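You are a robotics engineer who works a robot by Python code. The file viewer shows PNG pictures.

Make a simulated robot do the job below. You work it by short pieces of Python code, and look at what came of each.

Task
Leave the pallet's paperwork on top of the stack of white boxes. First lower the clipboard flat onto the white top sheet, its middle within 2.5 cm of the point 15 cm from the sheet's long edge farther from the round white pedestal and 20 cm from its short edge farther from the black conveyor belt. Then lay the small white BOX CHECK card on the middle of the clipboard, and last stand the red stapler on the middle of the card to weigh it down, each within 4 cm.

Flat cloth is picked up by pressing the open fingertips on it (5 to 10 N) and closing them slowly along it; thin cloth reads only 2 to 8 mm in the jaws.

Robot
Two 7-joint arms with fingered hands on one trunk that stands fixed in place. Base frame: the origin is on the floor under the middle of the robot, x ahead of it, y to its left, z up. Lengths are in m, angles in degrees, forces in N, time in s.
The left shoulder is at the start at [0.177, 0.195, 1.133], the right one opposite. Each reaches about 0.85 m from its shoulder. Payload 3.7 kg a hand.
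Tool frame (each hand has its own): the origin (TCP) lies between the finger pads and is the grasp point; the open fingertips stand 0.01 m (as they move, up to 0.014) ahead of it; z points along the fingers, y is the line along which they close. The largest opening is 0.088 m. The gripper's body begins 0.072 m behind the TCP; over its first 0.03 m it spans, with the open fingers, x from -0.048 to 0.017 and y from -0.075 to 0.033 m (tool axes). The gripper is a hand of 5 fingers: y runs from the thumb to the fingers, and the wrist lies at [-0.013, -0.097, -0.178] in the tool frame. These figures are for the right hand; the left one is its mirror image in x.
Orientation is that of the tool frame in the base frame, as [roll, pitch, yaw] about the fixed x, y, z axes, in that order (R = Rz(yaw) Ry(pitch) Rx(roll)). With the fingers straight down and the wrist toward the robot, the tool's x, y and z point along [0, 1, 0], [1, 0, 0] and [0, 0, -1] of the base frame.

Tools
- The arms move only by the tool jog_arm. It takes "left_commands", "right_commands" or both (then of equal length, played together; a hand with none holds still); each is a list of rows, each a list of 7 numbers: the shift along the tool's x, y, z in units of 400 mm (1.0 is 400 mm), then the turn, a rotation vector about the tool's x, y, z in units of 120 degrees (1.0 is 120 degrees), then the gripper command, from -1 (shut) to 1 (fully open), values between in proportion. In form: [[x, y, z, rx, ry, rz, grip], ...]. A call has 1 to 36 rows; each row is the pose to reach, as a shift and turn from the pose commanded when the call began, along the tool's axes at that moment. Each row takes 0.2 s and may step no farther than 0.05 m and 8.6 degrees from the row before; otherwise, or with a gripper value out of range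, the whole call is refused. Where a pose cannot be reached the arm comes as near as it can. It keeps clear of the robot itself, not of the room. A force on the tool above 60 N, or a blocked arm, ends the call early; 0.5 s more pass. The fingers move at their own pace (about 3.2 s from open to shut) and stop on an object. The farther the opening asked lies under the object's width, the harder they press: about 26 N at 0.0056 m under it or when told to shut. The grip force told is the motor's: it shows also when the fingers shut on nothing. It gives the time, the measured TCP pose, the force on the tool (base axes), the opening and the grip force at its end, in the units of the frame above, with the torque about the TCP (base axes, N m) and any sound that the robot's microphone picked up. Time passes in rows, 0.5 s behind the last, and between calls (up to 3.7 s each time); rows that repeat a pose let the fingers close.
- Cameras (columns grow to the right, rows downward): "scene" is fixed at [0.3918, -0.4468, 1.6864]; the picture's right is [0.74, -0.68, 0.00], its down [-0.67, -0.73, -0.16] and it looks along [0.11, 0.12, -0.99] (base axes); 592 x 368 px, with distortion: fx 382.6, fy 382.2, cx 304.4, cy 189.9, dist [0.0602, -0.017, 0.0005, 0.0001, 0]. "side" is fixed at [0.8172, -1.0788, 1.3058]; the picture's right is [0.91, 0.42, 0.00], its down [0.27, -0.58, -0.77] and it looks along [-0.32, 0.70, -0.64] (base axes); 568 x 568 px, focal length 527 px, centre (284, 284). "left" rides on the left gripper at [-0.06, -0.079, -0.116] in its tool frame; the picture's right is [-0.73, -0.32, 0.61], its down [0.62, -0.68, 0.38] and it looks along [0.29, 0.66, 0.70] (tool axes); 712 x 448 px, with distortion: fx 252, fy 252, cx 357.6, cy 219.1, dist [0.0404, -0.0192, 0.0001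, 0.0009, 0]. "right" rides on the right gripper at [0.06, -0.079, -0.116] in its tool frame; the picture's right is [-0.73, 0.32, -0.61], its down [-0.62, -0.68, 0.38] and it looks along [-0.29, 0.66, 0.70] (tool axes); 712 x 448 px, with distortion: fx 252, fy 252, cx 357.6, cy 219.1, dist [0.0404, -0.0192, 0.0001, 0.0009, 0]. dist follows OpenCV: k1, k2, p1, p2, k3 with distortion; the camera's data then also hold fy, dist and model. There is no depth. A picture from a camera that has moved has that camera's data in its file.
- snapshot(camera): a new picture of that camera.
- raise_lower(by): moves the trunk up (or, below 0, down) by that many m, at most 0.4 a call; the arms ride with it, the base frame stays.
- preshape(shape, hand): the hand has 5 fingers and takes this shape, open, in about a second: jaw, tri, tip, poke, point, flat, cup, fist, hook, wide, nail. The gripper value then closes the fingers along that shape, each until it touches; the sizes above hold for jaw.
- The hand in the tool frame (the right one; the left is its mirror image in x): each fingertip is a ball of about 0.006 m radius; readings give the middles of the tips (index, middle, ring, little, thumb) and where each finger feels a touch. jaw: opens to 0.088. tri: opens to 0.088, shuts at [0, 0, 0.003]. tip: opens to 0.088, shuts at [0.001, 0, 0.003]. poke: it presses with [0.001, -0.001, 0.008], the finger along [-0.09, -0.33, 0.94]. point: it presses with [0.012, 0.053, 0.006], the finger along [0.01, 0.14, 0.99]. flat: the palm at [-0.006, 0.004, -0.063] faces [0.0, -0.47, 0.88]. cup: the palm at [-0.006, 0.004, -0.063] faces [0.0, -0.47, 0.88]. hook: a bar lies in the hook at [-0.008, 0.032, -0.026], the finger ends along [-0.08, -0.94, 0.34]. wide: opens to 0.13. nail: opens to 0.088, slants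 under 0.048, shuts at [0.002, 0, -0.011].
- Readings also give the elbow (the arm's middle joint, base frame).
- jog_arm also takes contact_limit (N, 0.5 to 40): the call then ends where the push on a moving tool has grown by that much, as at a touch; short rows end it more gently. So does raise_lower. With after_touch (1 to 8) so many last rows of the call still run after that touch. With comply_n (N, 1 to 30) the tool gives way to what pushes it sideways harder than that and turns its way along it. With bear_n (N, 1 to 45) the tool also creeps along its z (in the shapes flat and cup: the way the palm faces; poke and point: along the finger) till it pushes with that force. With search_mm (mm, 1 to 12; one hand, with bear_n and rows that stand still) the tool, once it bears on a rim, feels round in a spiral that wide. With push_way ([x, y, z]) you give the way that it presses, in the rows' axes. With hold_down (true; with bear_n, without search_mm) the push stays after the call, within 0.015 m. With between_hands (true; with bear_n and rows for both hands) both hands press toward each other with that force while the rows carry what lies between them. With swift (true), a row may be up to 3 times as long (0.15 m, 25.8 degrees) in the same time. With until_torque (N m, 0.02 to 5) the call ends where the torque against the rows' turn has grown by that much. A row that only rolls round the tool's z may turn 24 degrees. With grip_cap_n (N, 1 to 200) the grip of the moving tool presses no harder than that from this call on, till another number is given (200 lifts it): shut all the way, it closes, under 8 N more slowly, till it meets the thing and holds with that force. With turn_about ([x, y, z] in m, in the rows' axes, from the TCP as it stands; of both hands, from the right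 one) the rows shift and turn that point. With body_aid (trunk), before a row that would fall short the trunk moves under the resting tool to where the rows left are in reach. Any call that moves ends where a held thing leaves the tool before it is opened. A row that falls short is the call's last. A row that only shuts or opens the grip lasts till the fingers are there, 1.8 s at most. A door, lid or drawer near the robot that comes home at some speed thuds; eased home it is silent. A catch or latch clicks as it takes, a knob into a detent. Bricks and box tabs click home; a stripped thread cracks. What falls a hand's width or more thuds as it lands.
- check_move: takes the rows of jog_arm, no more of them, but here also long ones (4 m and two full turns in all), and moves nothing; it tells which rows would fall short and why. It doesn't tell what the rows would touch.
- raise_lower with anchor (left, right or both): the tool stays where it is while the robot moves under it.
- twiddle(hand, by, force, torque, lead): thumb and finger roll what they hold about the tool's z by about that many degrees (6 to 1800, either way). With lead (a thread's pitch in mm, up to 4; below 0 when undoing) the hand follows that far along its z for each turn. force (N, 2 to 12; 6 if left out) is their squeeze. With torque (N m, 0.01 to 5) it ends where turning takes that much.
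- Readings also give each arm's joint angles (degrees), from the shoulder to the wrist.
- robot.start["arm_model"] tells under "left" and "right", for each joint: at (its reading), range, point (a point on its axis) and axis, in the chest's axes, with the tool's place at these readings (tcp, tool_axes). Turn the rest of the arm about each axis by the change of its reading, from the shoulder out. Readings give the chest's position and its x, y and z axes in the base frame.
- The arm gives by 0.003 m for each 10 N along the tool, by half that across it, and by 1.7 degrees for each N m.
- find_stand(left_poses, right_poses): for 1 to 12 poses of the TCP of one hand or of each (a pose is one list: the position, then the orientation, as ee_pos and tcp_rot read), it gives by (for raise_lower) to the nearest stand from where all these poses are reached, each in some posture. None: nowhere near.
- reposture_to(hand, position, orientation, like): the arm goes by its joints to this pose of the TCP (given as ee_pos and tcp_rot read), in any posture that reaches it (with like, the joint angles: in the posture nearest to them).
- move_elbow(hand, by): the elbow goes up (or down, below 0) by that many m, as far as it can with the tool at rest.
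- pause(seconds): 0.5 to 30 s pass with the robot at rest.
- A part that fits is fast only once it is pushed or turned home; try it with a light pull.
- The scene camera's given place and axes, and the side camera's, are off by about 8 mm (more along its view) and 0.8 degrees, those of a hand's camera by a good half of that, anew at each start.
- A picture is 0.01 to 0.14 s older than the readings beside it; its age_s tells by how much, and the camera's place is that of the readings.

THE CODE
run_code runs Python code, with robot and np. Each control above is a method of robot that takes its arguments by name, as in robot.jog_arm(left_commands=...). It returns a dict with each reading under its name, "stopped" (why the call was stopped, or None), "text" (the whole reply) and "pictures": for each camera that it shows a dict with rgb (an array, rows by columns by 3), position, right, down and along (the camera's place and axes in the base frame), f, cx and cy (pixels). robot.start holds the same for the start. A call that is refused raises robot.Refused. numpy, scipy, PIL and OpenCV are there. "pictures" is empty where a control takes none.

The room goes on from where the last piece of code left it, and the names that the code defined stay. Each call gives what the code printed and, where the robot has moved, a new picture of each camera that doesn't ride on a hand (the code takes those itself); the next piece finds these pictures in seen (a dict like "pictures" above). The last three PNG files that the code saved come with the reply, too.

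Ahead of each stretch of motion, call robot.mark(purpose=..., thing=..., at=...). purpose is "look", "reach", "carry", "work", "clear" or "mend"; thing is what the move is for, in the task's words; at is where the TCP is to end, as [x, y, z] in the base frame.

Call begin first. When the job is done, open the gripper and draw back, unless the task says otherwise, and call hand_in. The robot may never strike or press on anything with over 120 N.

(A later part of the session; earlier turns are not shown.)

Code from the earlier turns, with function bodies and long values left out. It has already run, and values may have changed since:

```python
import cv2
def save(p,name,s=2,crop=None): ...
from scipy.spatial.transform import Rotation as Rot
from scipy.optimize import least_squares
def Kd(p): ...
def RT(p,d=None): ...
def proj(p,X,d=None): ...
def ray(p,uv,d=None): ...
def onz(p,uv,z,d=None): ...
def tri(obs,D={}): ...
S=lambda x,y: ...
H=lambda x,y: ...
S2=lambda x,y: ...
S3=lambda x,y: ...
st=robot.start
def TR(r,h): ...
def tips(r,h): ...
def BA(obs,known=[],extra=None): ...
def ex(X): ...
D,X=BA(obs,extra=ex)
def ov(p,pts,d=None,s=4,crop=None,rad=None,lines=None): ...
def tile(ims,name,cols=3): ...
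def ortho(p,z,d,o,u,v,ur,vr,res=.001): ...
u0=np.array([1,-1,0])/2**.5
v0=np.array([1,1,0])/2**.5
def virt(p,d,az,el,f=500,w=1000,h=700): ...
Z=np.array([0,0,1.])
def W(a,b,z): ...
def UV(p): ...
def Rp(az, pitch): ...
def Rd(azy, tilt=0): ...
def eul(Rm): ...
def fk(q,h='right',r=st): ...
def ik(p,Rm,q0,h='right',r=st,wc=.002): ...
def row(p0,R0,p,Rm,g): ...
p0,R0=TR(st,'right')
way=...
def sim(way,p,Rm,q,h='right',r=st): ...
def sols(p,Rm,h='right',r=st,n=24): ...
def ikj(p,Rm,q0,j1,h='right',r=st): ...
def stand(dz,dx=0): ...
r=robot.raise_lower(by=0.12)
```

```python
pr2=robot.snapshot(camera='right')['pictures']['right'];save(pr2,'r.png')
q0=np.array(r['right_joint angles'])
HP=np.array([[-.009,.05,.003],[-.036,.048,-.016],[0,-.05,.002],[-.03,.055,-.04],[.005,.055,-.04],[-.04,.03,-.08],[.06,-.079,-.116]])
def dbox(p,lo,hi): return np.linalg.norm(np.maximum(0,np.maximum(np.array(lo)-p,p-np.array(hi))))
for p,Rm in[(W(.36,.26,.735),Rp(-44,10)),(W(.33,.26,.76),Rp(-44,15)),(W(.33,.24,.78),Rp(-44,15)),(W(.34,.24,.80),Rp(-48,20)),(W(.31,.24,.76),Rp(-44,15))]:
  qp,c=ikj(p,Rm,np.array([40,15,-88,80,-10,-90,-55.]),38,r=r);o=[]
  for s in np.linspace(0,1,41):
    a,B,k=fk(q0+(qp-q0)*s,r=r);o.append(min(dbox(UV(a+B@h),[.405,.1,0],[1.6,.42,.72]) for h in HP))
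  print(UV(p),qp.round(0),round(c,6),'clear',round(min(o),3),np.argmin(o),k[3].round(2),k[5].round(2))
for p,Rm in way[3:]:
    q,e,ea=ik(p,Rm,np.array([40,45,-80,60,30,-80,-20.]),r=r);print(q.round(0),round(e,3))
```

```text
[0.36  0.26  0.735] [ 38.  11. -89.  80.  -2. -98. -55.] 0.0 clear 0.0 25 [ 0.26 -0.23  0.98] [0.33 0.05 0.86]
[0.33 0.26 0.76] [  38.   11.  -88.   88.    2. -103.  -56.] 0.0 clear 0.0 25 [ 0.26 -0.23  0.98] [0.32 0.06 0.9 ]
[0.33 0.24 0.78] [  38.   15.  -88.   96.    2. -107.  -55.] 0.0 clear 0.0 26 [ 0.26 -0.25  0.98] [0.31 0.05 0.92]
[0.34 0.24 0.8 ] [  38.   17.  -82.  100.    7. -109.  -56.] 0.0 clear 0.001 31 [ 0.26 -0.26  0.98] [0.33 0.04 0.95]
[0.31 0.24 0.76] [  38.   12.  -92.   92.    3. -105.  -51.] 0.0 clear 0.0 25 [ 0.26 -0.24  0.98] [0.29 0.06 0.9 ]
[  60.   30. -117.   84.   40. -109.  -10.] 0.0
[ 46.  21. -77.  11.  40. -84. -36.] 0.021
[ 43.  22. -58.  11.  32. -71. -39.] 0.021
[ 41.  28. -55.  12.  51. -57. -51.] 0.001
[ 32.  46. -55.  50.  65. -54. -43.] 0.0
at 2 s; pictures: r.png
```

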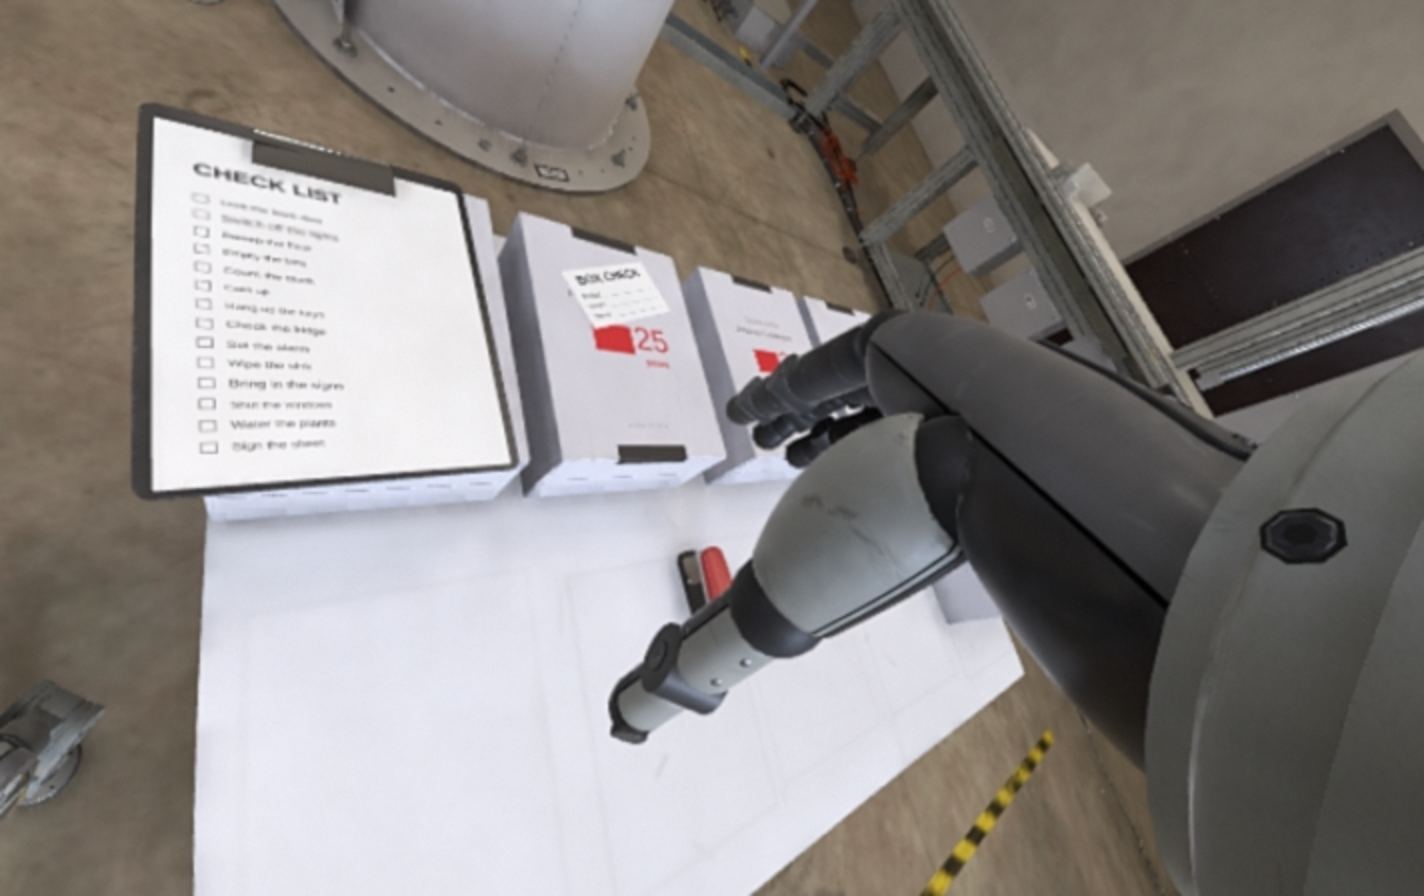

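```python
p0,R0=TR(r,'right')
wy=[(W(.50,.05,.92),Rp(-140,70)),(W(.41,.17,.85),Rp(-80,42)),(W(.35,.25,.77),Rp(-50,18)),(W(.36,.262,.72),Rp(-44,10)),(W(.426,.262,.713),Rp(-44,8)),(W(.426,.25,.78),Rp(-44,0))]
print(robot.check_move(right_commands=[row(p0,R0,p,Rm,1) for p,Rm in wy])['text'])
for p,Rm in[(W(.41,.17,.85),Rp(-80,42)),(W(.38,.2,.85),Rp(-65,40)),(W(.38,.2,.84),Rp(-65,35))]:
 for j1 in(25,35):
  qp,c=ikj(p,Rm,np.array([40,25,-88,80,-10,-90,-55.]),j1,r=r);o=[];dev=[]
  for s in np.linspace(0,1,41):
    a,B,k=fk(q0+(qp-q0)*s,r=r);o.append(min(dbox(UV(a+B@h),[.405,.1,0],[1.6,.42,.72]) for h in HP));dev.append(a[2])
  print(UV(p),qp.round(0),round(c,6),'clear',round(min(o),3),np.argmin(o),round(min(dev),3),k[3].round(2),k[5].round(2))
```

```text
every row is in reach
right fingertips at the last pose, as now bent (base frame): [[0.476, -0.129, 0.732], [0.486, -0.119, 0.731], [0.494, -0.107, 0.731], [0.491, -0.087, 0.733], [0.478, -0.124, 0.831]]
[0.41 0.17 0.85] [  25.   25.  -42.  113.   24. -114.  -54.] 0.0 clear 0.085 35 0.842 [ 0.2  -0.32  0.97] [ 0.41 -0.1   1.04]
[0.41 0.17 0.85] [  35.   33.  -56.  113.   35. -108.  -42.] 0.0 clear 0.083 35 0.838 [ 0.24 -0.36  1.01] [ 0.41 -0.1   1.04]
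[0.38 0.2  0.85] [  25.   20.  -47.  113.   17. -115.  -65.] 0.0 clear 0.077 33 0.833 [ 0.21 -0.29  0.96] [ 0.39 -0.05  1.04]
[0.38 0.2  0.85] [  35.   27.  -60.  113.   29. -111.  -53.] 0.0 clear 0.074 33 0.83 [ 0.24 -0.32  1.  ] [ 0.39 -0.05  1.04]
[0.38 0.2  0.84] [  25.   19.  -51.  111.   11. -115.  -65.] 0.0 clear 0.064 33 0.821 [ 0.2  -0.28  0.96] [ 0.38 -0.04  1.02]
[0.38 0.2  0.84] [  35.   26.  -63.  111.   23. -112.  -52.] 0.0 clear 0.061 33 0.818 [ 0.25 -0.31  0.99] [ 0.38 -0.04  1.02]
at 2 s; pictures: scene, side
```

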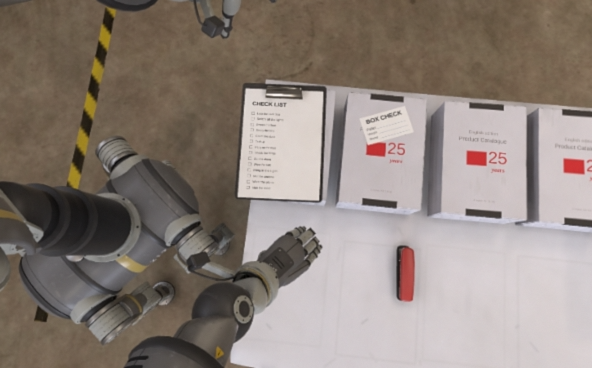

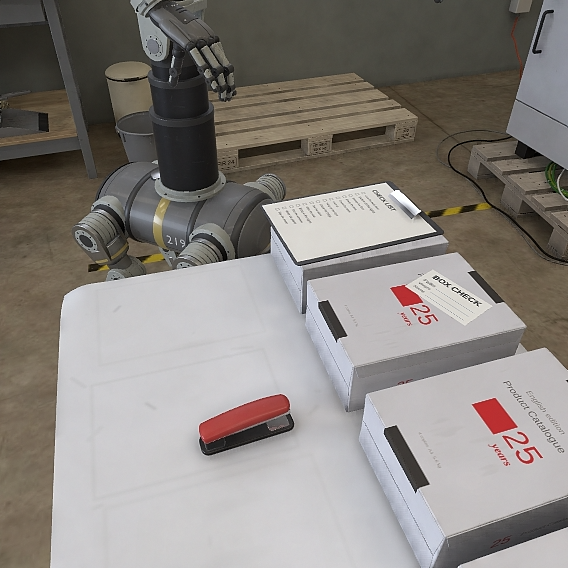

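```python
from scipy.interpolate import PchipInterpolator
def G(op): return float(np.clip(op/.088*2-1,-1,1))
def path(p0,R0,g0,wps,dp=.035,da=7.5,ease=True,n=None):
    Ps=[p0]+[np.array(w[0],float) for w in wps];Rs=[R0]+[w[1] for w in wps];Gs=[g0]+[w[2] for w in wps]
    Q=[Rot.from_matrix(a).as_quat() for a in Rs]
    for i in range(1,len(Q)):
        if Q[i]@Q[i-1]<0:Q[i]=-Q[i]
    T=[0]
    for i in range(1,len(Ps)): T.append(T[-1]+max(np.linalg.norm(Ps[i]-Ps[i-1])/dp,np.degrees(Rot.from_matrix(Rs[i-1].T@Rs[i]).magnitude())/da,abs(Gs[i]-Gs[i-1])*8,.2))
    f=PchipInterpolator(T,np.c_[Ps,Q,Gs])
    m=n or int(np.ceil(T[-1]))+(2 if ease else 0)
    while True:
        w=np.ones(m)
        if ease and m>=4: w[0]=w[-1]=.35;w[1]=w[-2]=.75
        y=f(np.minimum(np.cumsum(w)/w.sum()*T[-1],T[-1]))
        out=[(a[:3],Rot.from_quat(a[3:7]).as_matrix(),float(np.clip(a[7],-1,1))) for a in y]
        pv=[(p0,R0,g0)]+out
        if all(np.linalg.norm(a[0]-b[0])<.049 and np.degrees(Rot.from_matrix(a[1].T@b[1]).magnitude())<8.4 for a,b in zip(pv,pv[1:])): return out
        m+=1
def rows(p0,R0,pt): return [[float(x) for x in row(p0,R0,*a)] for a in pt]
def show(r,h='right'):
    p,Rm=TR(r,h);z=Rm[:,2]
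    print('t',r['time_s'],'stopped',r['stopped'],'| UV',UV(p),'az %.1f pitch %.1f'%(np.degrees(np.arctan2(Rm[1,0],Rm[0,0]))+90,np.degrees(np.arctan2(-z[2],-Rm[2,1]))))
    print('\n'.join(l for l in r['text'].split('\n') if not l.startswith(('left','time','chest axes'))))
wps=[(wy[0][0],wy[0][1],G(.075)),(wy[1][0],wy[1][1],G(.06)),(W(.355,.24,.775),Rp(-52,20),G(.05)),(W(.368,.262,.722),Rp(-45,10),G(.044))]
pt=path(p0,R0,1,wps);print(len(pt))
rw=rows(p0,R0,pt)
print(np.round(np.array(rw)[:,3:6]*120))
later=[(W(.426,.262,.713),Rp(-45,8),-1),(W(.426,.25,.78),Rp(-45,0),-1),(W(.47,.08,.79),Rp(-75,0),-1),(W(.56,-.07,.76),Rp(-120,0),-1),(W(.61,-.1,.70),Rp(-138,8),-1),(W(.618,-.1,.62),Rp(-138,35),-1)]
print(robot.check_move(right_commands=rw+rows(p0,R0,later))['text'])
print(min(dbox(UV(a+B@h),[.405,.1,0],[1.6,.42,.72]) for h in HP for a,B,g in pt))
```

```text
24
[[   1.   -0.   -2.]
 [   4.   -0.   -8.]
 [   7.   -1.  -14.]
 [  10.   -2.  -21.]
 [  13.   -3.  -27.]
 [  16.   -5.  -33.]
 [  19.   -7.  -39.]
 [  21.   -9.  -44.]
 [  24.  -12.  -50.]
 [  26.  -15.  -56.]
 [  28.  -19.  -63.]
 [  29.  -23.  -69.]
 [  31.  -27.  -75.]
 [  32.  -31.  -81.]
 [  34.  -36.  -87.]
 [  35.  -40.  -92.]
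 [  36.  -45.  -96.]
 [  36.  -51. -100.]
 [  37.  -58. -104.]
 [  37.  -66. -107.]
 [  37.  -74. -108.]
 [  37.  -82. -109.]
 [  38.  -88. -108.]
 [  38.  -91. -108.]]
right hand would fall short: row 14, 15, 16, 17, 18, 19, 20, 21, 22, 23, 24, 25, 26, 27, 28, 29, 30 (row 14: joint 1, 2 at its end (1 is at the shoulder); short by 0.011 m and 4.0 degrees; another posture of the arm reaches the last pose; with body_aid the robot looks for a place from which the rows are in reach)
right fingertips at the last pose, as now bent (base frame): [[0.382, -0.485, 0.58], [0.391, -0.496, 0.578], [0.403, -0.505, 0.58], [0.42, -0.506, 0.591], [0.344, -0.527, 0.661]]
0.042700000000000016
at 2 s; pictures: scene, side
```

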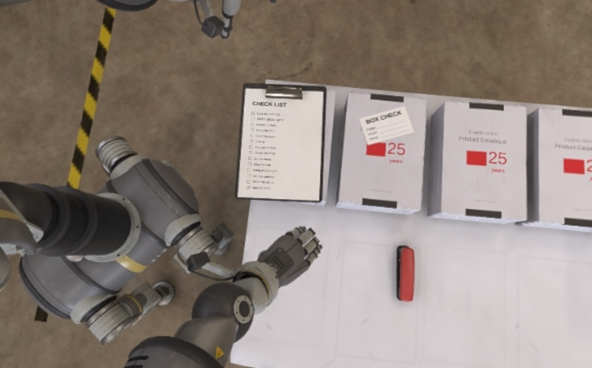

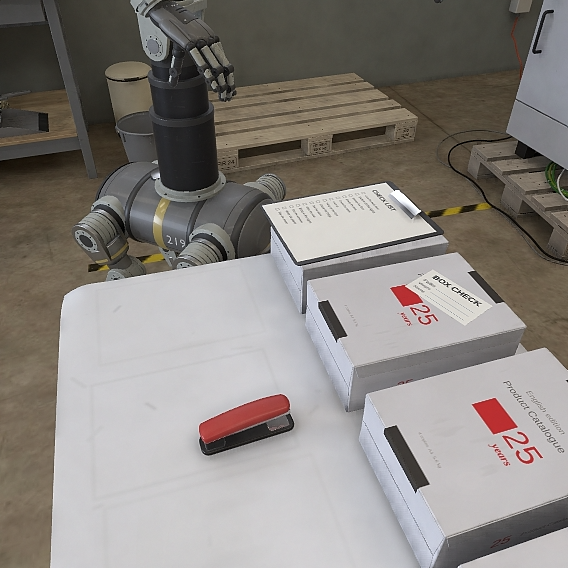

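```python
p,Rm=W(.42,.16,.85),Rp(-85,46)
qp,c=ikj(p,Rm,np.array([35,33,-56,113,35,-108,-42.]),36,r=r);print(qp.round(0))
robot.mark(purpose='reach',thing='clipboard',at=W(.426,.262,.713).tolist())
r=robot.reposture_to(hand='right',position=p.tolist(),orientation=eul(Rm).tolist(),like=qp.tolist());show(r)
p0,R0=TR(r,'right')
pt=path(p0,R0,1,[(W(.358,.24,.78),Rp(-55,22),G(.062)),(W(.368,.262,.722),Rp(-45,10),G(.044))])
rw=rows(p0,R0,pt);print(len(rw))
print(robot.check_move(right_commands=rw+rows(p0,R0,later))['text'])
print(min(dbox(UV(a+B@h),[.405,.1,0],[1.6,.42,.72]) for h in HP for a,B,g in pt))
pr3=robot.snapshot(camera='right')['pictures']['right'];save(pr3,'r.png')
```

```text
[  36.   37.  -55.  113.   41. -103.  -38.]
t 5.5 stopped None | UV [0.4202 0.1606 0.8513] az -85.2 pitch 45.8
right_ee_pos: [0.4107, -0.1836, 0.8513]
right_tcp_rot: [-135.8, -0.1, -175.2]
right_wrist_force: [0.4, -0.1, 1.1]
right_torque: [0.01, 0.0, -0.01]
right_opening: 0.0882
right_grip_force: 0.0
right_shape: jaw
right_fingertips: [[0.0048, 0.0491, 0.0023], [-0.0089, 0.0502, 0.0031], [-0.0233, 0.05, 0.0], [-0.0363, 0.0478, -0.0161], [-0.0008, -0.0499, 0.0019]]
right_joint angles: [36.3, 37.4, -55.4, 113.1, 41.5, -103.5, -37.7]
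right_elbow: [0.2379, -0.379, 1.0224]
trunk travel left (down, up): [-0.276, 0.139]
chest position: [0.0613, 0.0002, 1.2602]
11
every row is in reach
right fingertips at the last pose, as now bent (base frame): [[0.383, -0.486, 0.576], [0.393, -0.496, 0.575], [0.404, -0.505, 0.577], [0.421, -0.507, 0.587], [0.345, -0.527, 0.658]]
0.042700000000000016
at 5 s; pictures: scene, side, r.png
```

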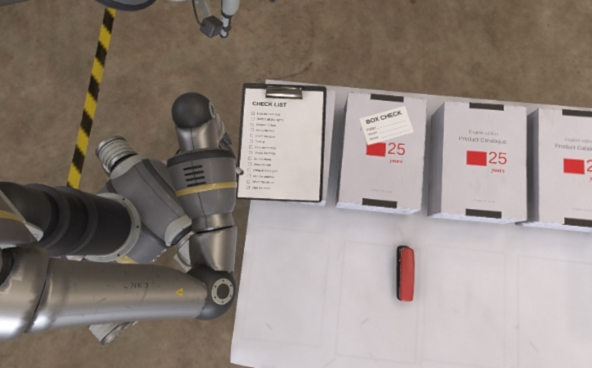

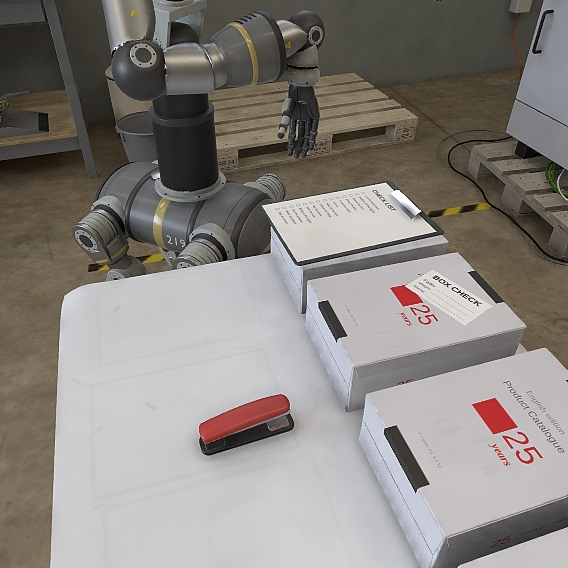

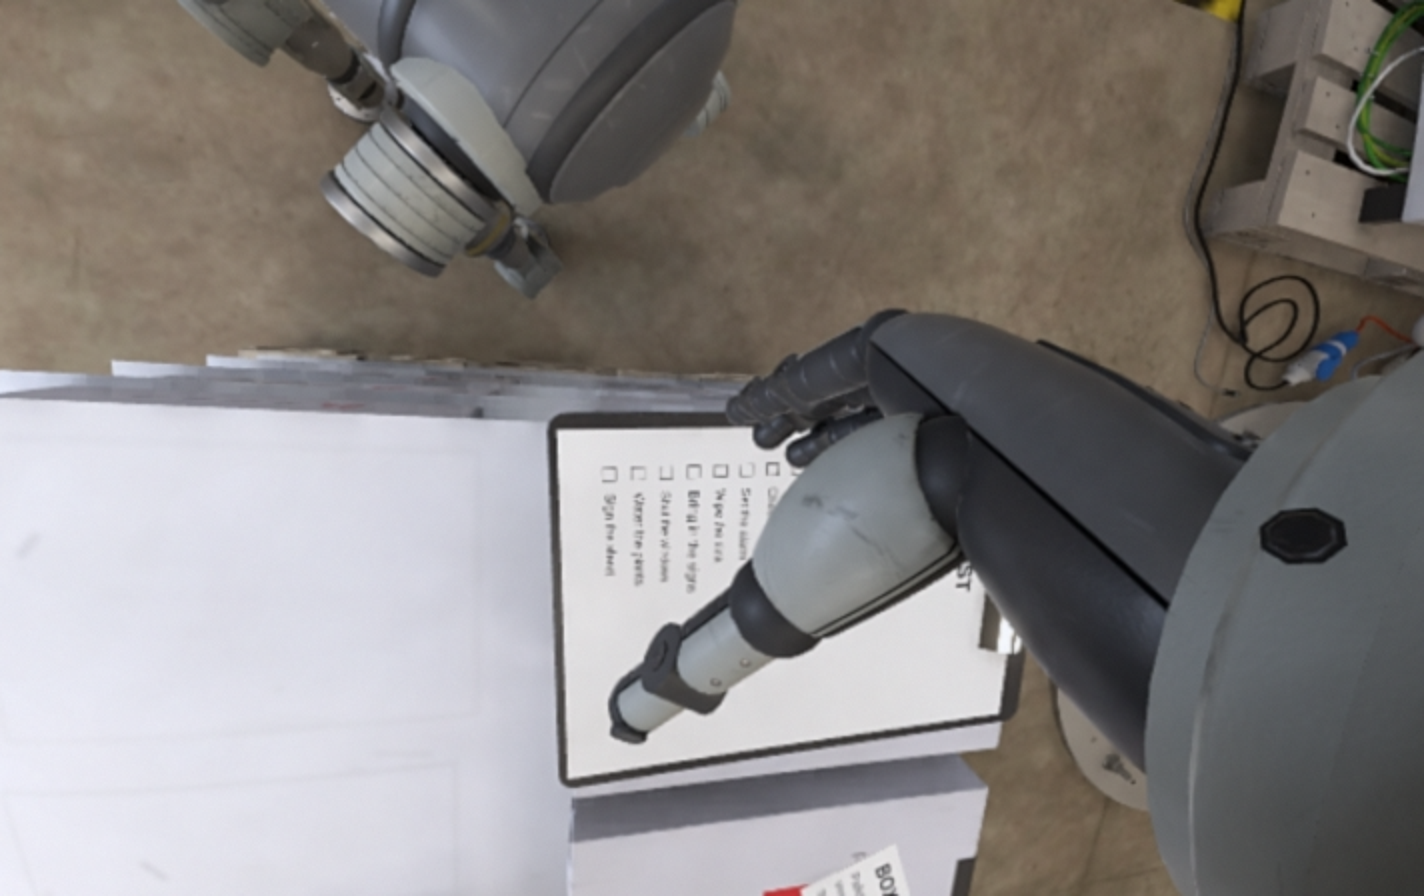

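```python
r3=r
r=robot.jog_arm(right_commands=rw);show(r);cmd=pt[-1];r4=r
pr4=robot.snapshot(camera='right')['pictures']['right']
paper=[X[k] for k in('pTL','pTR','pBR','pBL','pTL')]
ov(pr4,tips(r,'right'),D['right'],2,None,.006,[paper]).save('r.png')
save(pr4,'r2.png')
```

```text
t 8.1 stopped None | UV [0.3688 0.2617 0.7213] az -44.7 pitch 9.9
right_ee_pos: [0.4458, -0.0757, 0.7213]
right_tcp_rot: [-99.9, 0.1, -134.7]
right_wrist_force: [0.0, -0.8, -0.5]
right_torque: [0.02, -0.01, 0.0]
right_opening: 0.0408
right_grip_force: 0.1
right_shape: jaw
right_fingertips: [[0.0054, 0.0295, 0.0043], [-0.0088, 0.0261, 0.0028], [-0.0224, 0.0292, 0.0002], [-0.0355, 0.0301, -0.0111], [-0.0001, -0.0234, 0.0019]]
right_joint angles: [41.8, 9.8, -95.0, 75.9, 3.4, -94.6, -50.0]
right_elbow: [0.275, -0.2198, 0.9863]
right joints allow a turn about the tool's z of: [140.0, -60.0]
trunk travel left (down, up): [-0.276, 0.139]
chest position: [0.0611, 0.0001, 1.2602]
at 8 s; pictures: scene, side, r.png, r2.png
```

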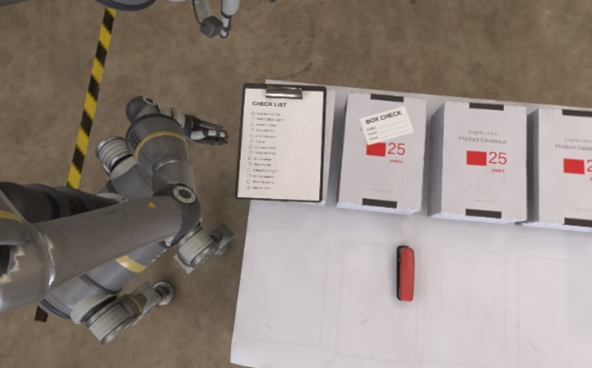

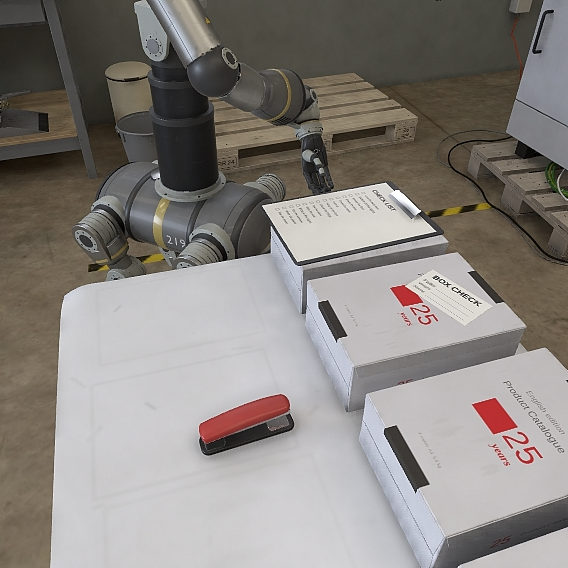

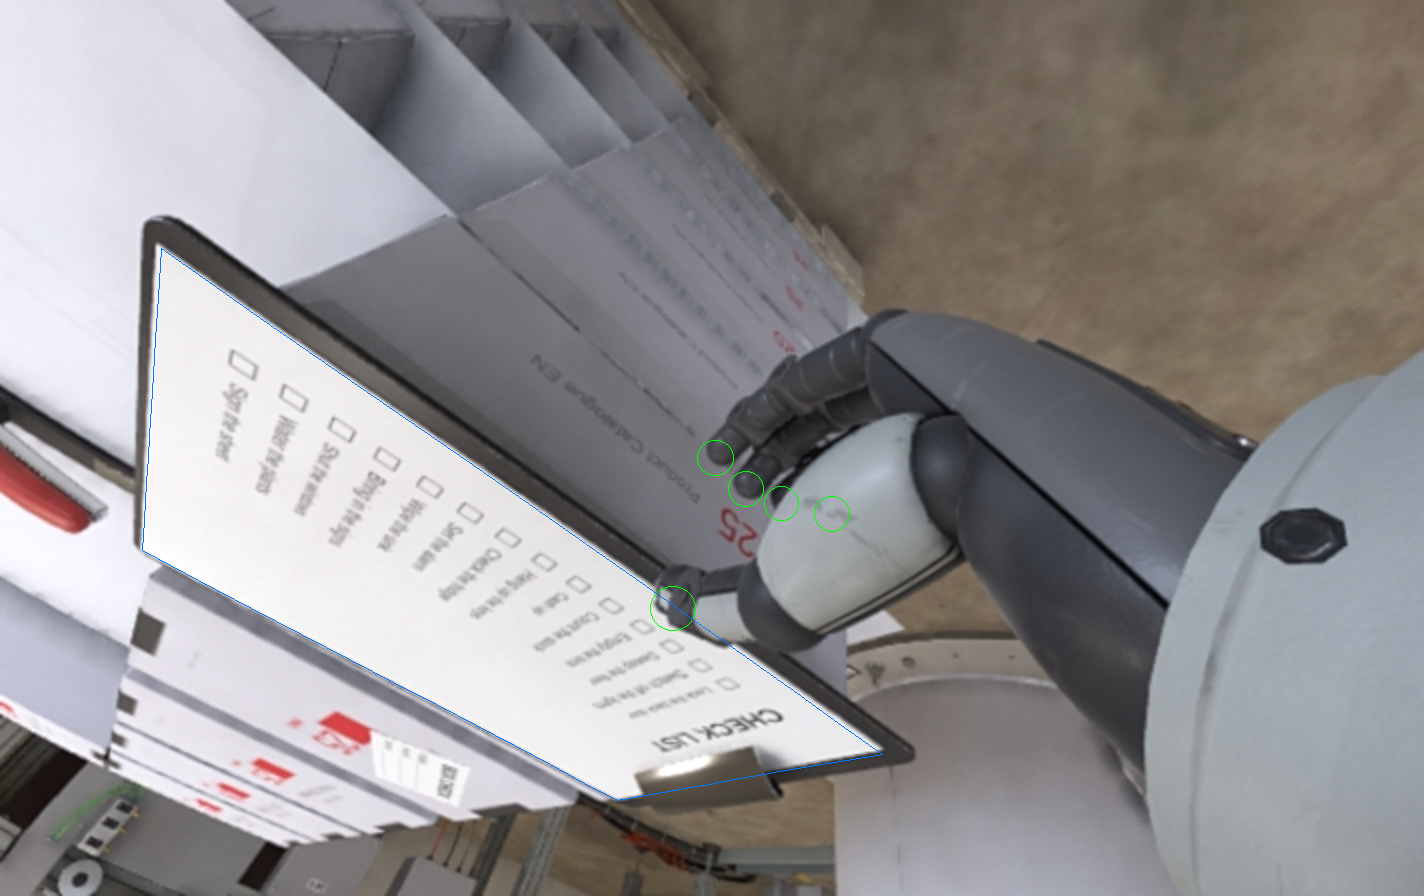

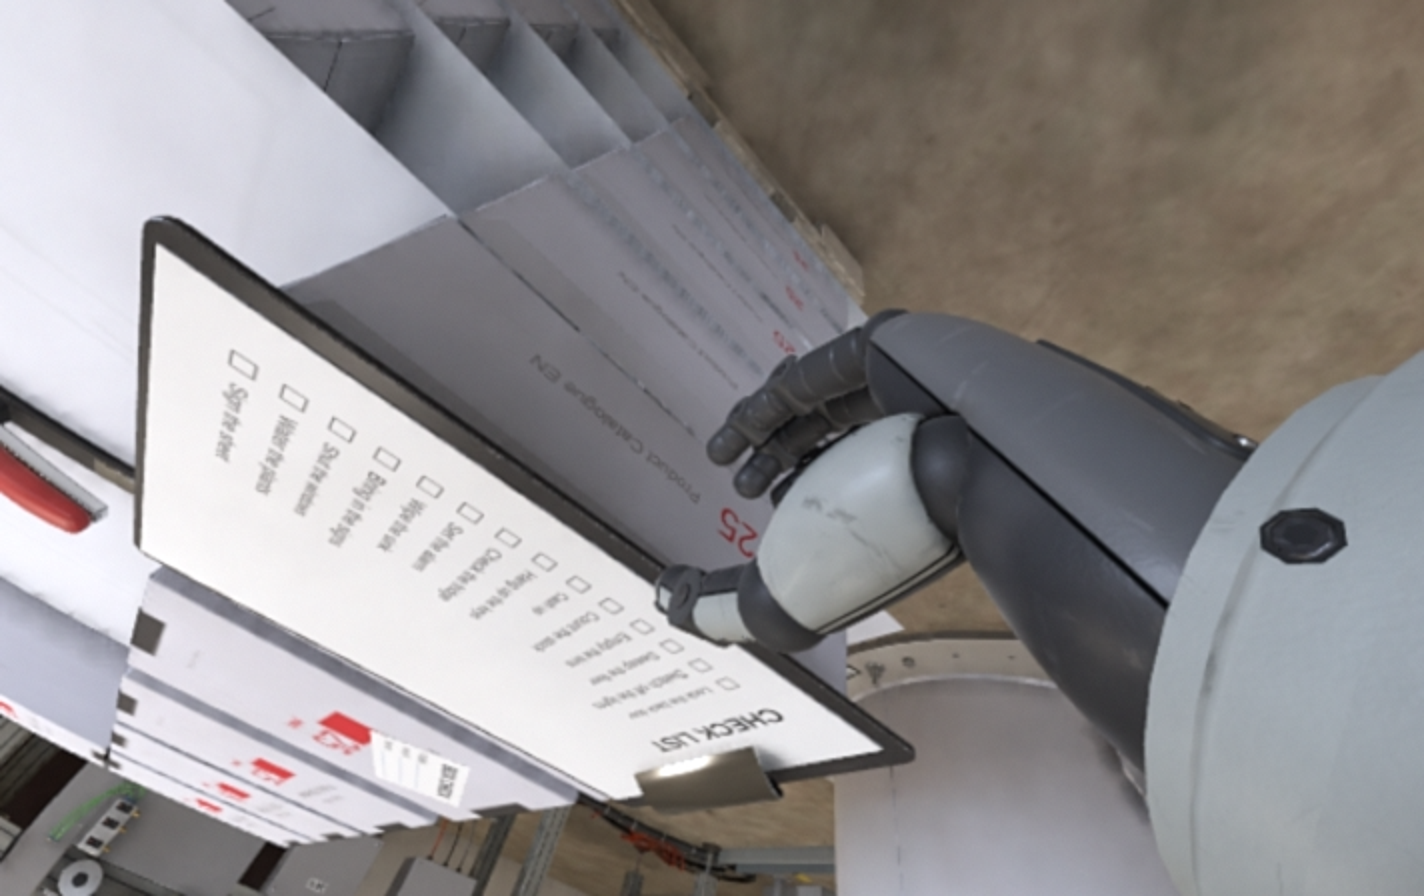

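```python
print([UV(onz(pr4,H(*q),.601,D['right'])) for q in[(457,216),(580,330),(690,430)]])
def go(wps,dp=.035,da=7.5,ease=True,n=None,extra=[],base=None,**kw):
    global r,cmd
    p0,R0,g0=base or cmd
    pt=path(p0,R0,g0,wps,dp,da,ease,n)+extra
    r=robot.jog_arm(right_commands=rows(p0,R0,pt),**kw)
    cmd=pt[-1]
    if r['stopped'] or 'bear_n' in kw: cmd=(*TR(r,'right'),pt[-1][2])
    print(len(pt),'rows; cmd',UV(cmd[0]));show(r)
def snap(name='r.png',s=2):
    p=robot.snapshot(camera='right')['pictures']['right'];save(p,name,s);return p
pg,Rg=W(.4265,.264,.7135),Rp(-46,5)
robot.mark(purpose='reach',thing='clipboard',at=pg.tolist())
go([(W(.395,.263,.7155),Rp(-45.5,7),G(.034)),(pg,Rg,G(.018))],dp=.015,extra=[(pg,Rg,-1)])
pr5=snap()
```

```text
[array([0.4283, 0.1219, 0.601 ]), array([0.4324, 0.1938, 0.601 ]), array([0.436 , 0.2721, 0.601 ])]
8 rows; cmd [0.4265 0.264  0.7135]
t 11.3 stopped None | UV [0.4267 0.263  0.7129] az -45.3 pitch 5.3
right_ee_pos: [0.4877, -0.1158, 0.7129]
right_tcp_rot: [-95.3, -0.1, -135.3]
right_wrist_force: [0.7, 0.0, -0.7]
right_torque: [-0.2, 0.16, 0.07]
right_opening: 0.0005
right_grip_force: 26.2
right_shape: jaw
right_fingertips: [[0.0041, 0.0021, 0.0026], [-0.0102, 0.0031, 0.0025], [-0.0243, 0.0025, 0.0006], [-0.036, 0.0042, -0.0105], [0.0007, -0.0074, 0.0016]]
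right_touch: [[0.0043, -0.0007, 0.0022], [-0.0097, -0.0011, 0.0024], [-0.024, -0.0007, -0.0004], [-0.0364, -0.0003, -0.0106], [-0.0002, -0.0052, 0.0019]]
right_joint angles: [43.6, 10.8, -95.0, 67.9, 1.6, -88.9, -50.9]
right_elbow: [0.2818, -0.2265, 0.9955]
right joints allow a turn about the tool's z of: [130.0, -40.0]
trunk travel left (down, up): [-0.276, 0.139]
chest position: [0.0613, 0.0002, 1.2602]
at 11 s; pictures: scene, side, r.png
```

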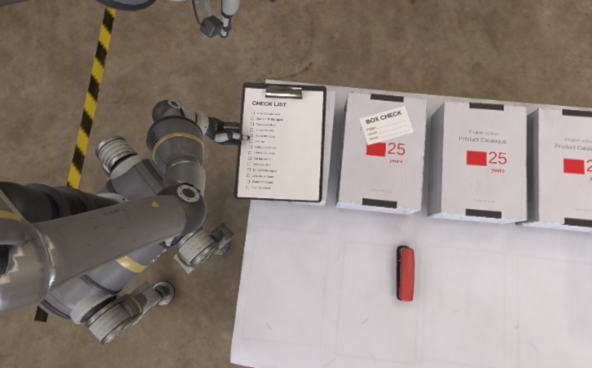

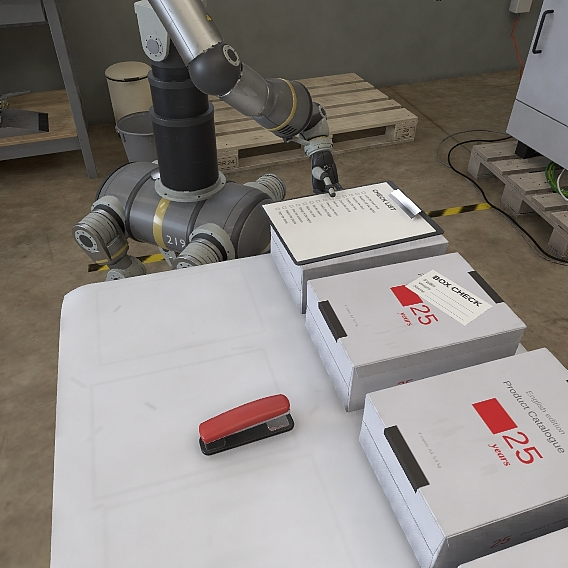

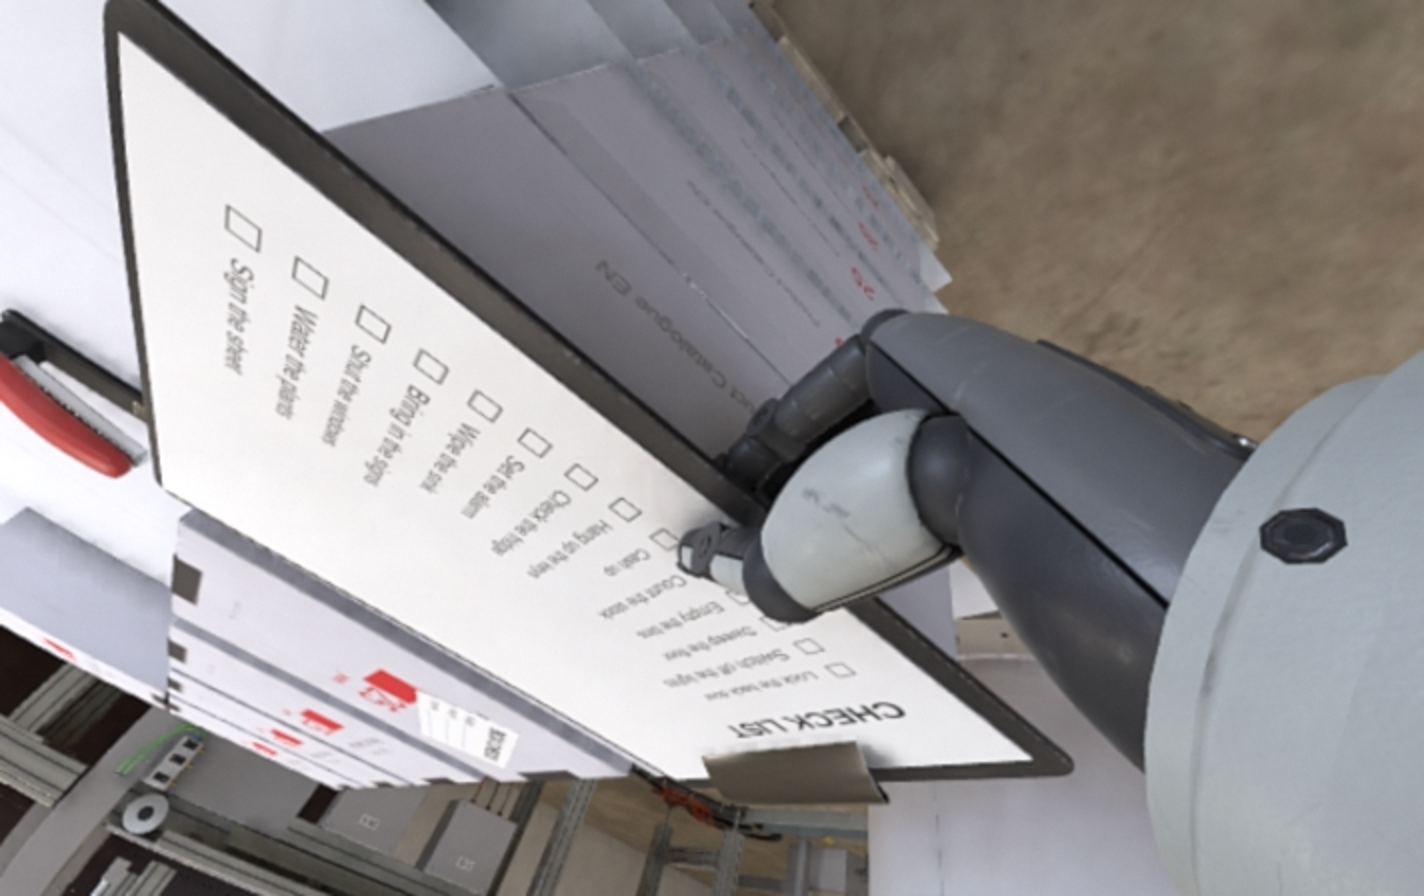

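```python
r5=r
robot.mark(purpose='carry',thing='clipboard',at=W(.618,-.1,.63).tolist())
go([(W(.4275,.26,.765),Rp(-46,-2),-1)],dp=.009)
pr6=snap();r6=r
```

```text
8 rows; cmd [0.4275 0.26   0.765 ]
t 13.3 stopped None | UV [0.4281 0.2581 0.7635] az -46.2 pitch -1.6
right_ee_pos: [0.4852, -0.1202, 0.7635]
right_tcp_rot: [-88.4, 0.3, -136.2]
right_wrist_force: [0.3, -0.2, -2.4]
right_torque: [0.15, 0.18, -0.02]
right_opening: 0.0001
right_grip_force: 26.3
right_shape: jaw
right_fingertips: [[0.0047, 0.0019, 0.0032], [-0.0067, 0.0017, 0.0025], [-0.0242, 0.0009, 0.0002], [-0.0349, 0.001, -0.0113], [0.0009, -0.0093, 0.002]]
right_touch: [[0.0051, -0.0012, 0.0041], [-0.0048, -0.0009, 0.006], [-0.0238, -0.0027, 0.0009], -, [0.0003, -0.0063, 0.0015]]
right_joint angles: [45.5, 13.2, -95.9, 77.0, -1.9, -100.0, -50.6]
right_elbow: [0.2908, -0.2423, 1.0041]
right joints allow a turn about the tool's z of: [140.0, -60.0]
trunk travel left (down, up): [-0.276, 0.139]
chest position: [0.0614, 0.0002, 1.2602]
at 13 s; pictures: scene, side, r.png
```

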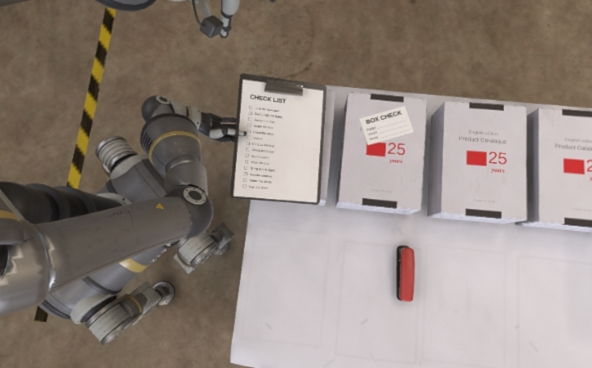

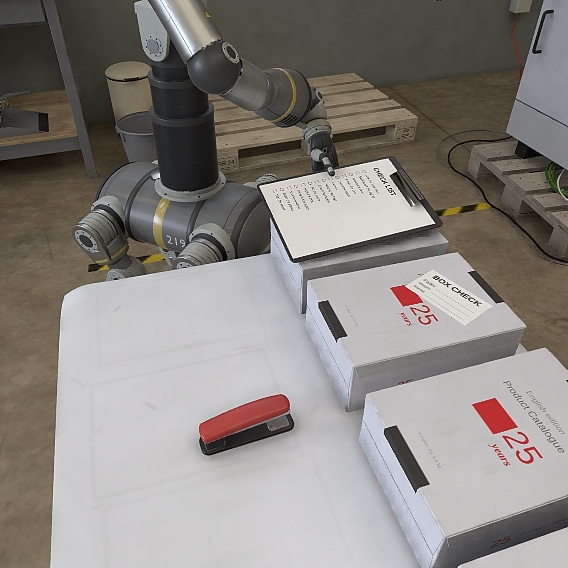

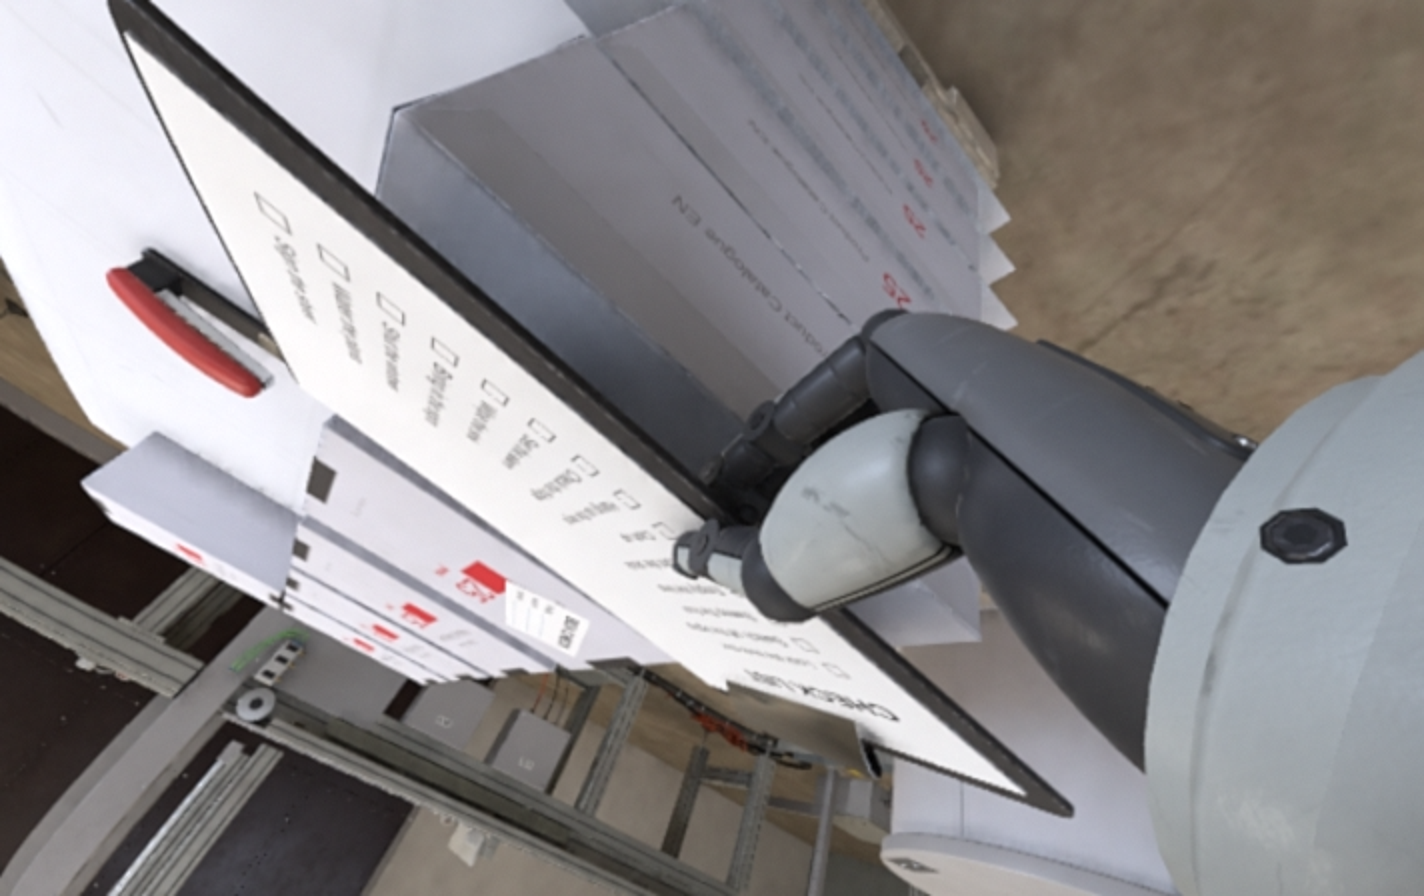

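```python
def quad(p,guess,pad=4,bright=True):
    # refine a bright quadrilateral by fitting its four edges
    g=cv2.cvtColor(np.asarray(p['rgb']).astype(np.uint8),cv2.COLOR_RGB2GRAY).astype(np.float32)
    from scipy.ndimage import map_coordinates
    q=np.array(guess,float);c=q.mean(0);Ls=[]
    for i in range(4):
        a,b=q[i],q[(i+1)%4];t=(b-a)/np.linalg.norm(b-a);n=np.array([t[1],-t[0]]);n*=np.sign(n@(a-c))
        pts=[];o=np.arange(-pad,pad,.1)
        for s in np.linspace(.05,.95,30):
            x=a+(b-a)*s+o[:,None]*n;v=map_coordinates(g,[x[:,1]-.5,x[:,0]-.5],order=3);pts.append(x[np.argmin(np.gradient(v))])
        l=cv2.fitLine(np.float32(pts),cv2.DIST_L1,0,.01,.01).ravel();Ls.append(np.cross([l[2],l[3],1],[l[2]+l[0],l[3]+l[1],1]))
    o=np.array([np.cross(Ls[i-1],Ls[i]) for i in range(4)]);return o[:,:2]/o[:,2:]
PAP=np.array([[-.105,.1485,0],[.105,.1485,0],[.105,-.1485,0],[-.105,-.1485,0]])
def fitpose(model,ob,x0):
    def f(x):
        Y=x[:3]+model@Rot.from_rotvec(x[3:]).as_matrix().T
        return np.concatenate([(proj(p,Y[i],d)[0]-uv) for p,d,i,uv in ob])
    s=least_squares(f,x0,loss='soft_l1');print('rms',np.sqrt(np.mean(s.fun**2)).round(2));return s.x[:3],Rot.from_rotvec(s.x[3:]).as_matrix()
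qs=quad(seen['side'],[(388,158),(436,222),(293,258),(260,186)],3);qc=quad(seen['scene'],[(243,80),(323,90),(317,203),(234,195)],2.5);print(qs,qc)
ob=[(seen['side'],D['side'],i,qs[i]) for i in range(4)]+[(seen['scene'],D['scene'],i,qc[i]) for i in range(4)]+[(pr6,D['right'],0,H(1025,794)),(pr6,D['right'],3,H(124,31))]
bp,bR=fitpose(PAP,ob,np.r_[W(.52,.25,.74),0,0,-.785])
print([UV(bp+bR@a) for a in PAP]);p,Rm=TR(r,'right');print('in tool',Rm.T@(bp-p),'\n',(Rm.T@bR).round(3))
save(seen['side'],'sd2.png',5,(230,100,480,300))
```

```text
[[387.97789934 158.35275499]
 [435.41946526 223.32680667]
 [293.03223583 258.89786063]
 [258.84084296 185.77030778]] [[242.93817497  79.30994659]
 [323.53006815  90.59087457]
 [316.78003485 202.66369896]
 [233.38319217 196.16303901]]
rms 0.47
[array([0.4189, 0.398 , 0.7772]), array([0.6249, 0.3953, 0.7366]), array([0.618 , 0.0987, 0.7217]), array([0.412 , 0.1014, 0.7622])]
in tool [0.00793088 0.01656375 0.09012653] 
 [[-0.007 -0.999  0.045]
 [ 0.221 -0.045 -0.974]
 [ 0.975  0.003  0.221]]
at 13 s; pictures: sd2.png
```

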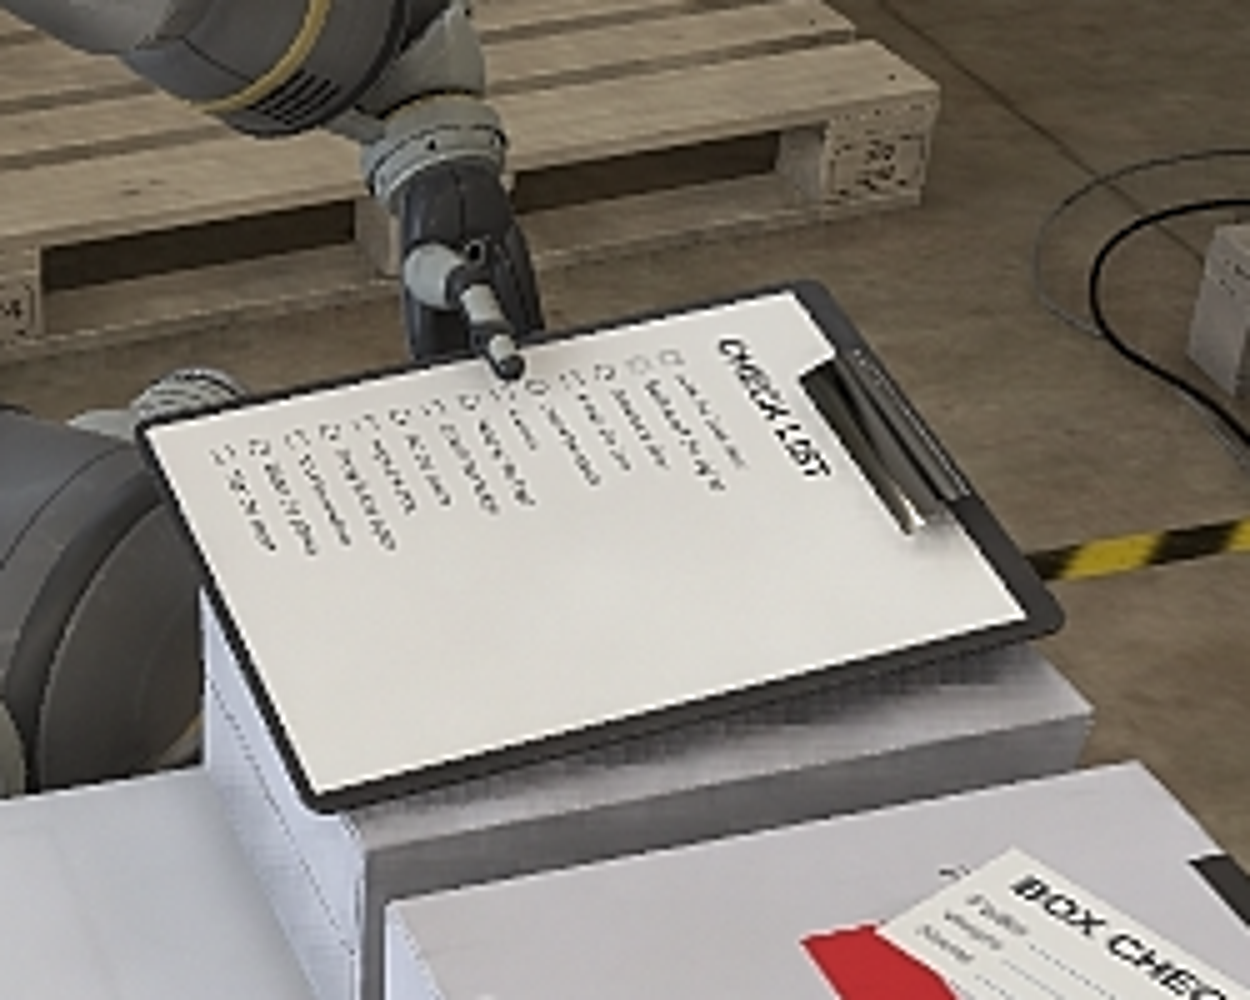

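```python
th=np.radians(-3.3);us=u0*np.cos(th)+v0*np.sin(th);vs=np.cross(Z,us)
corner=W(.404,-.3315,.601);target=corner+.2*us+.15*vs;print(target,UV(target))
def Rt(az,pi,ro=0): return Rp(az,pi)@Rot.from_euler('z',ro,degrees=True).as_matrix()
pl_=target+.088*vs+.003*us
wps=[(W(.434,.215,.788),Rt(-51,-4,-1.5),-1),(W(.48,.06,.795),Rt(-80,-5,-2.6),-1),(W(.56,-.06,.79),Rt(-118,-6,-2.6),-1),(np.r_[pl_[:2],.785],Rt(-138.3,-6,-2.6),-1)]
pt=path(*cmd,wps,dp=.022,da=4.5)
c=robot.check_move(right_commands=rows(cmd[0],cmd[1],pt))['text'];print(len(pt),c)
if c.startswith('every'):
    robot.mark(purpose='carry',thing='clipboard',at=[*pl_[:2],.625])
    go(wps,dp=.022,da=4.5);pr7=snap();r7=r
```

```text
[ 0.29630704 -0.56962012  0.601     ] [ 0.6123 -0.1933  0.601 ]
25 every row is in reach
right fingertips at the last pose, as now bent (base frame): [[0.359, -0.512, 0.781], [0.368, -0.52, 0.78], [0.381, -0.532, 0.78], [0.396, -0.532, 0.779], [0.364, -0.514, 0.792]]
25 rows; cmd [ 0.6204 -0.1056  0.785 ]
t 18.8 stopped None | UV [ 0.6213 -0.1025  0.7806] az 221.9 pitch -5.9
right_ee_pos: [0.3669, -0.5118, 0.7806]
right_tcp_rot: [-84.1, -2.7, 131.9]
right_wrist_force: [-0.2, 0.1, -2.3]
right_torque: [0.17, -0.15, 0.04]
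right_opening: 0.0001
right_grip_force: 25.8
right_shape: jaw
right_fingertips: [[0.0047, 0.0019, 0.0032], [-0.0121, 0.0017, 0.0016], [-0.0235, 0.0009, 0.0008], [-0.0349, 0.001, -0.0113], [0.0007, -0.0092, 0.0022]]
right_touch: [[0.0043, -0.0003, 0.0038], [-0.012, -0.0018, 0.0051], [-0.0219, -0.0033, 0.0008], -, [-0.0004, -0.0051, 0.001]]
right_joint angles: [49.1, 37.5, -76.7, 38.9, 45.4, -101.1, -33.3]
right_elbow: [0.2782, -0.3752, 1.0567]
right joints allow a turn about the tool's z of: [110.0, -10.0]
trunk travel left (down, up): [-0.276, 0.139]
chest position: [0.0614, -0.0, 1.26]
at 19 s; pictures: scene, side, r.png
```

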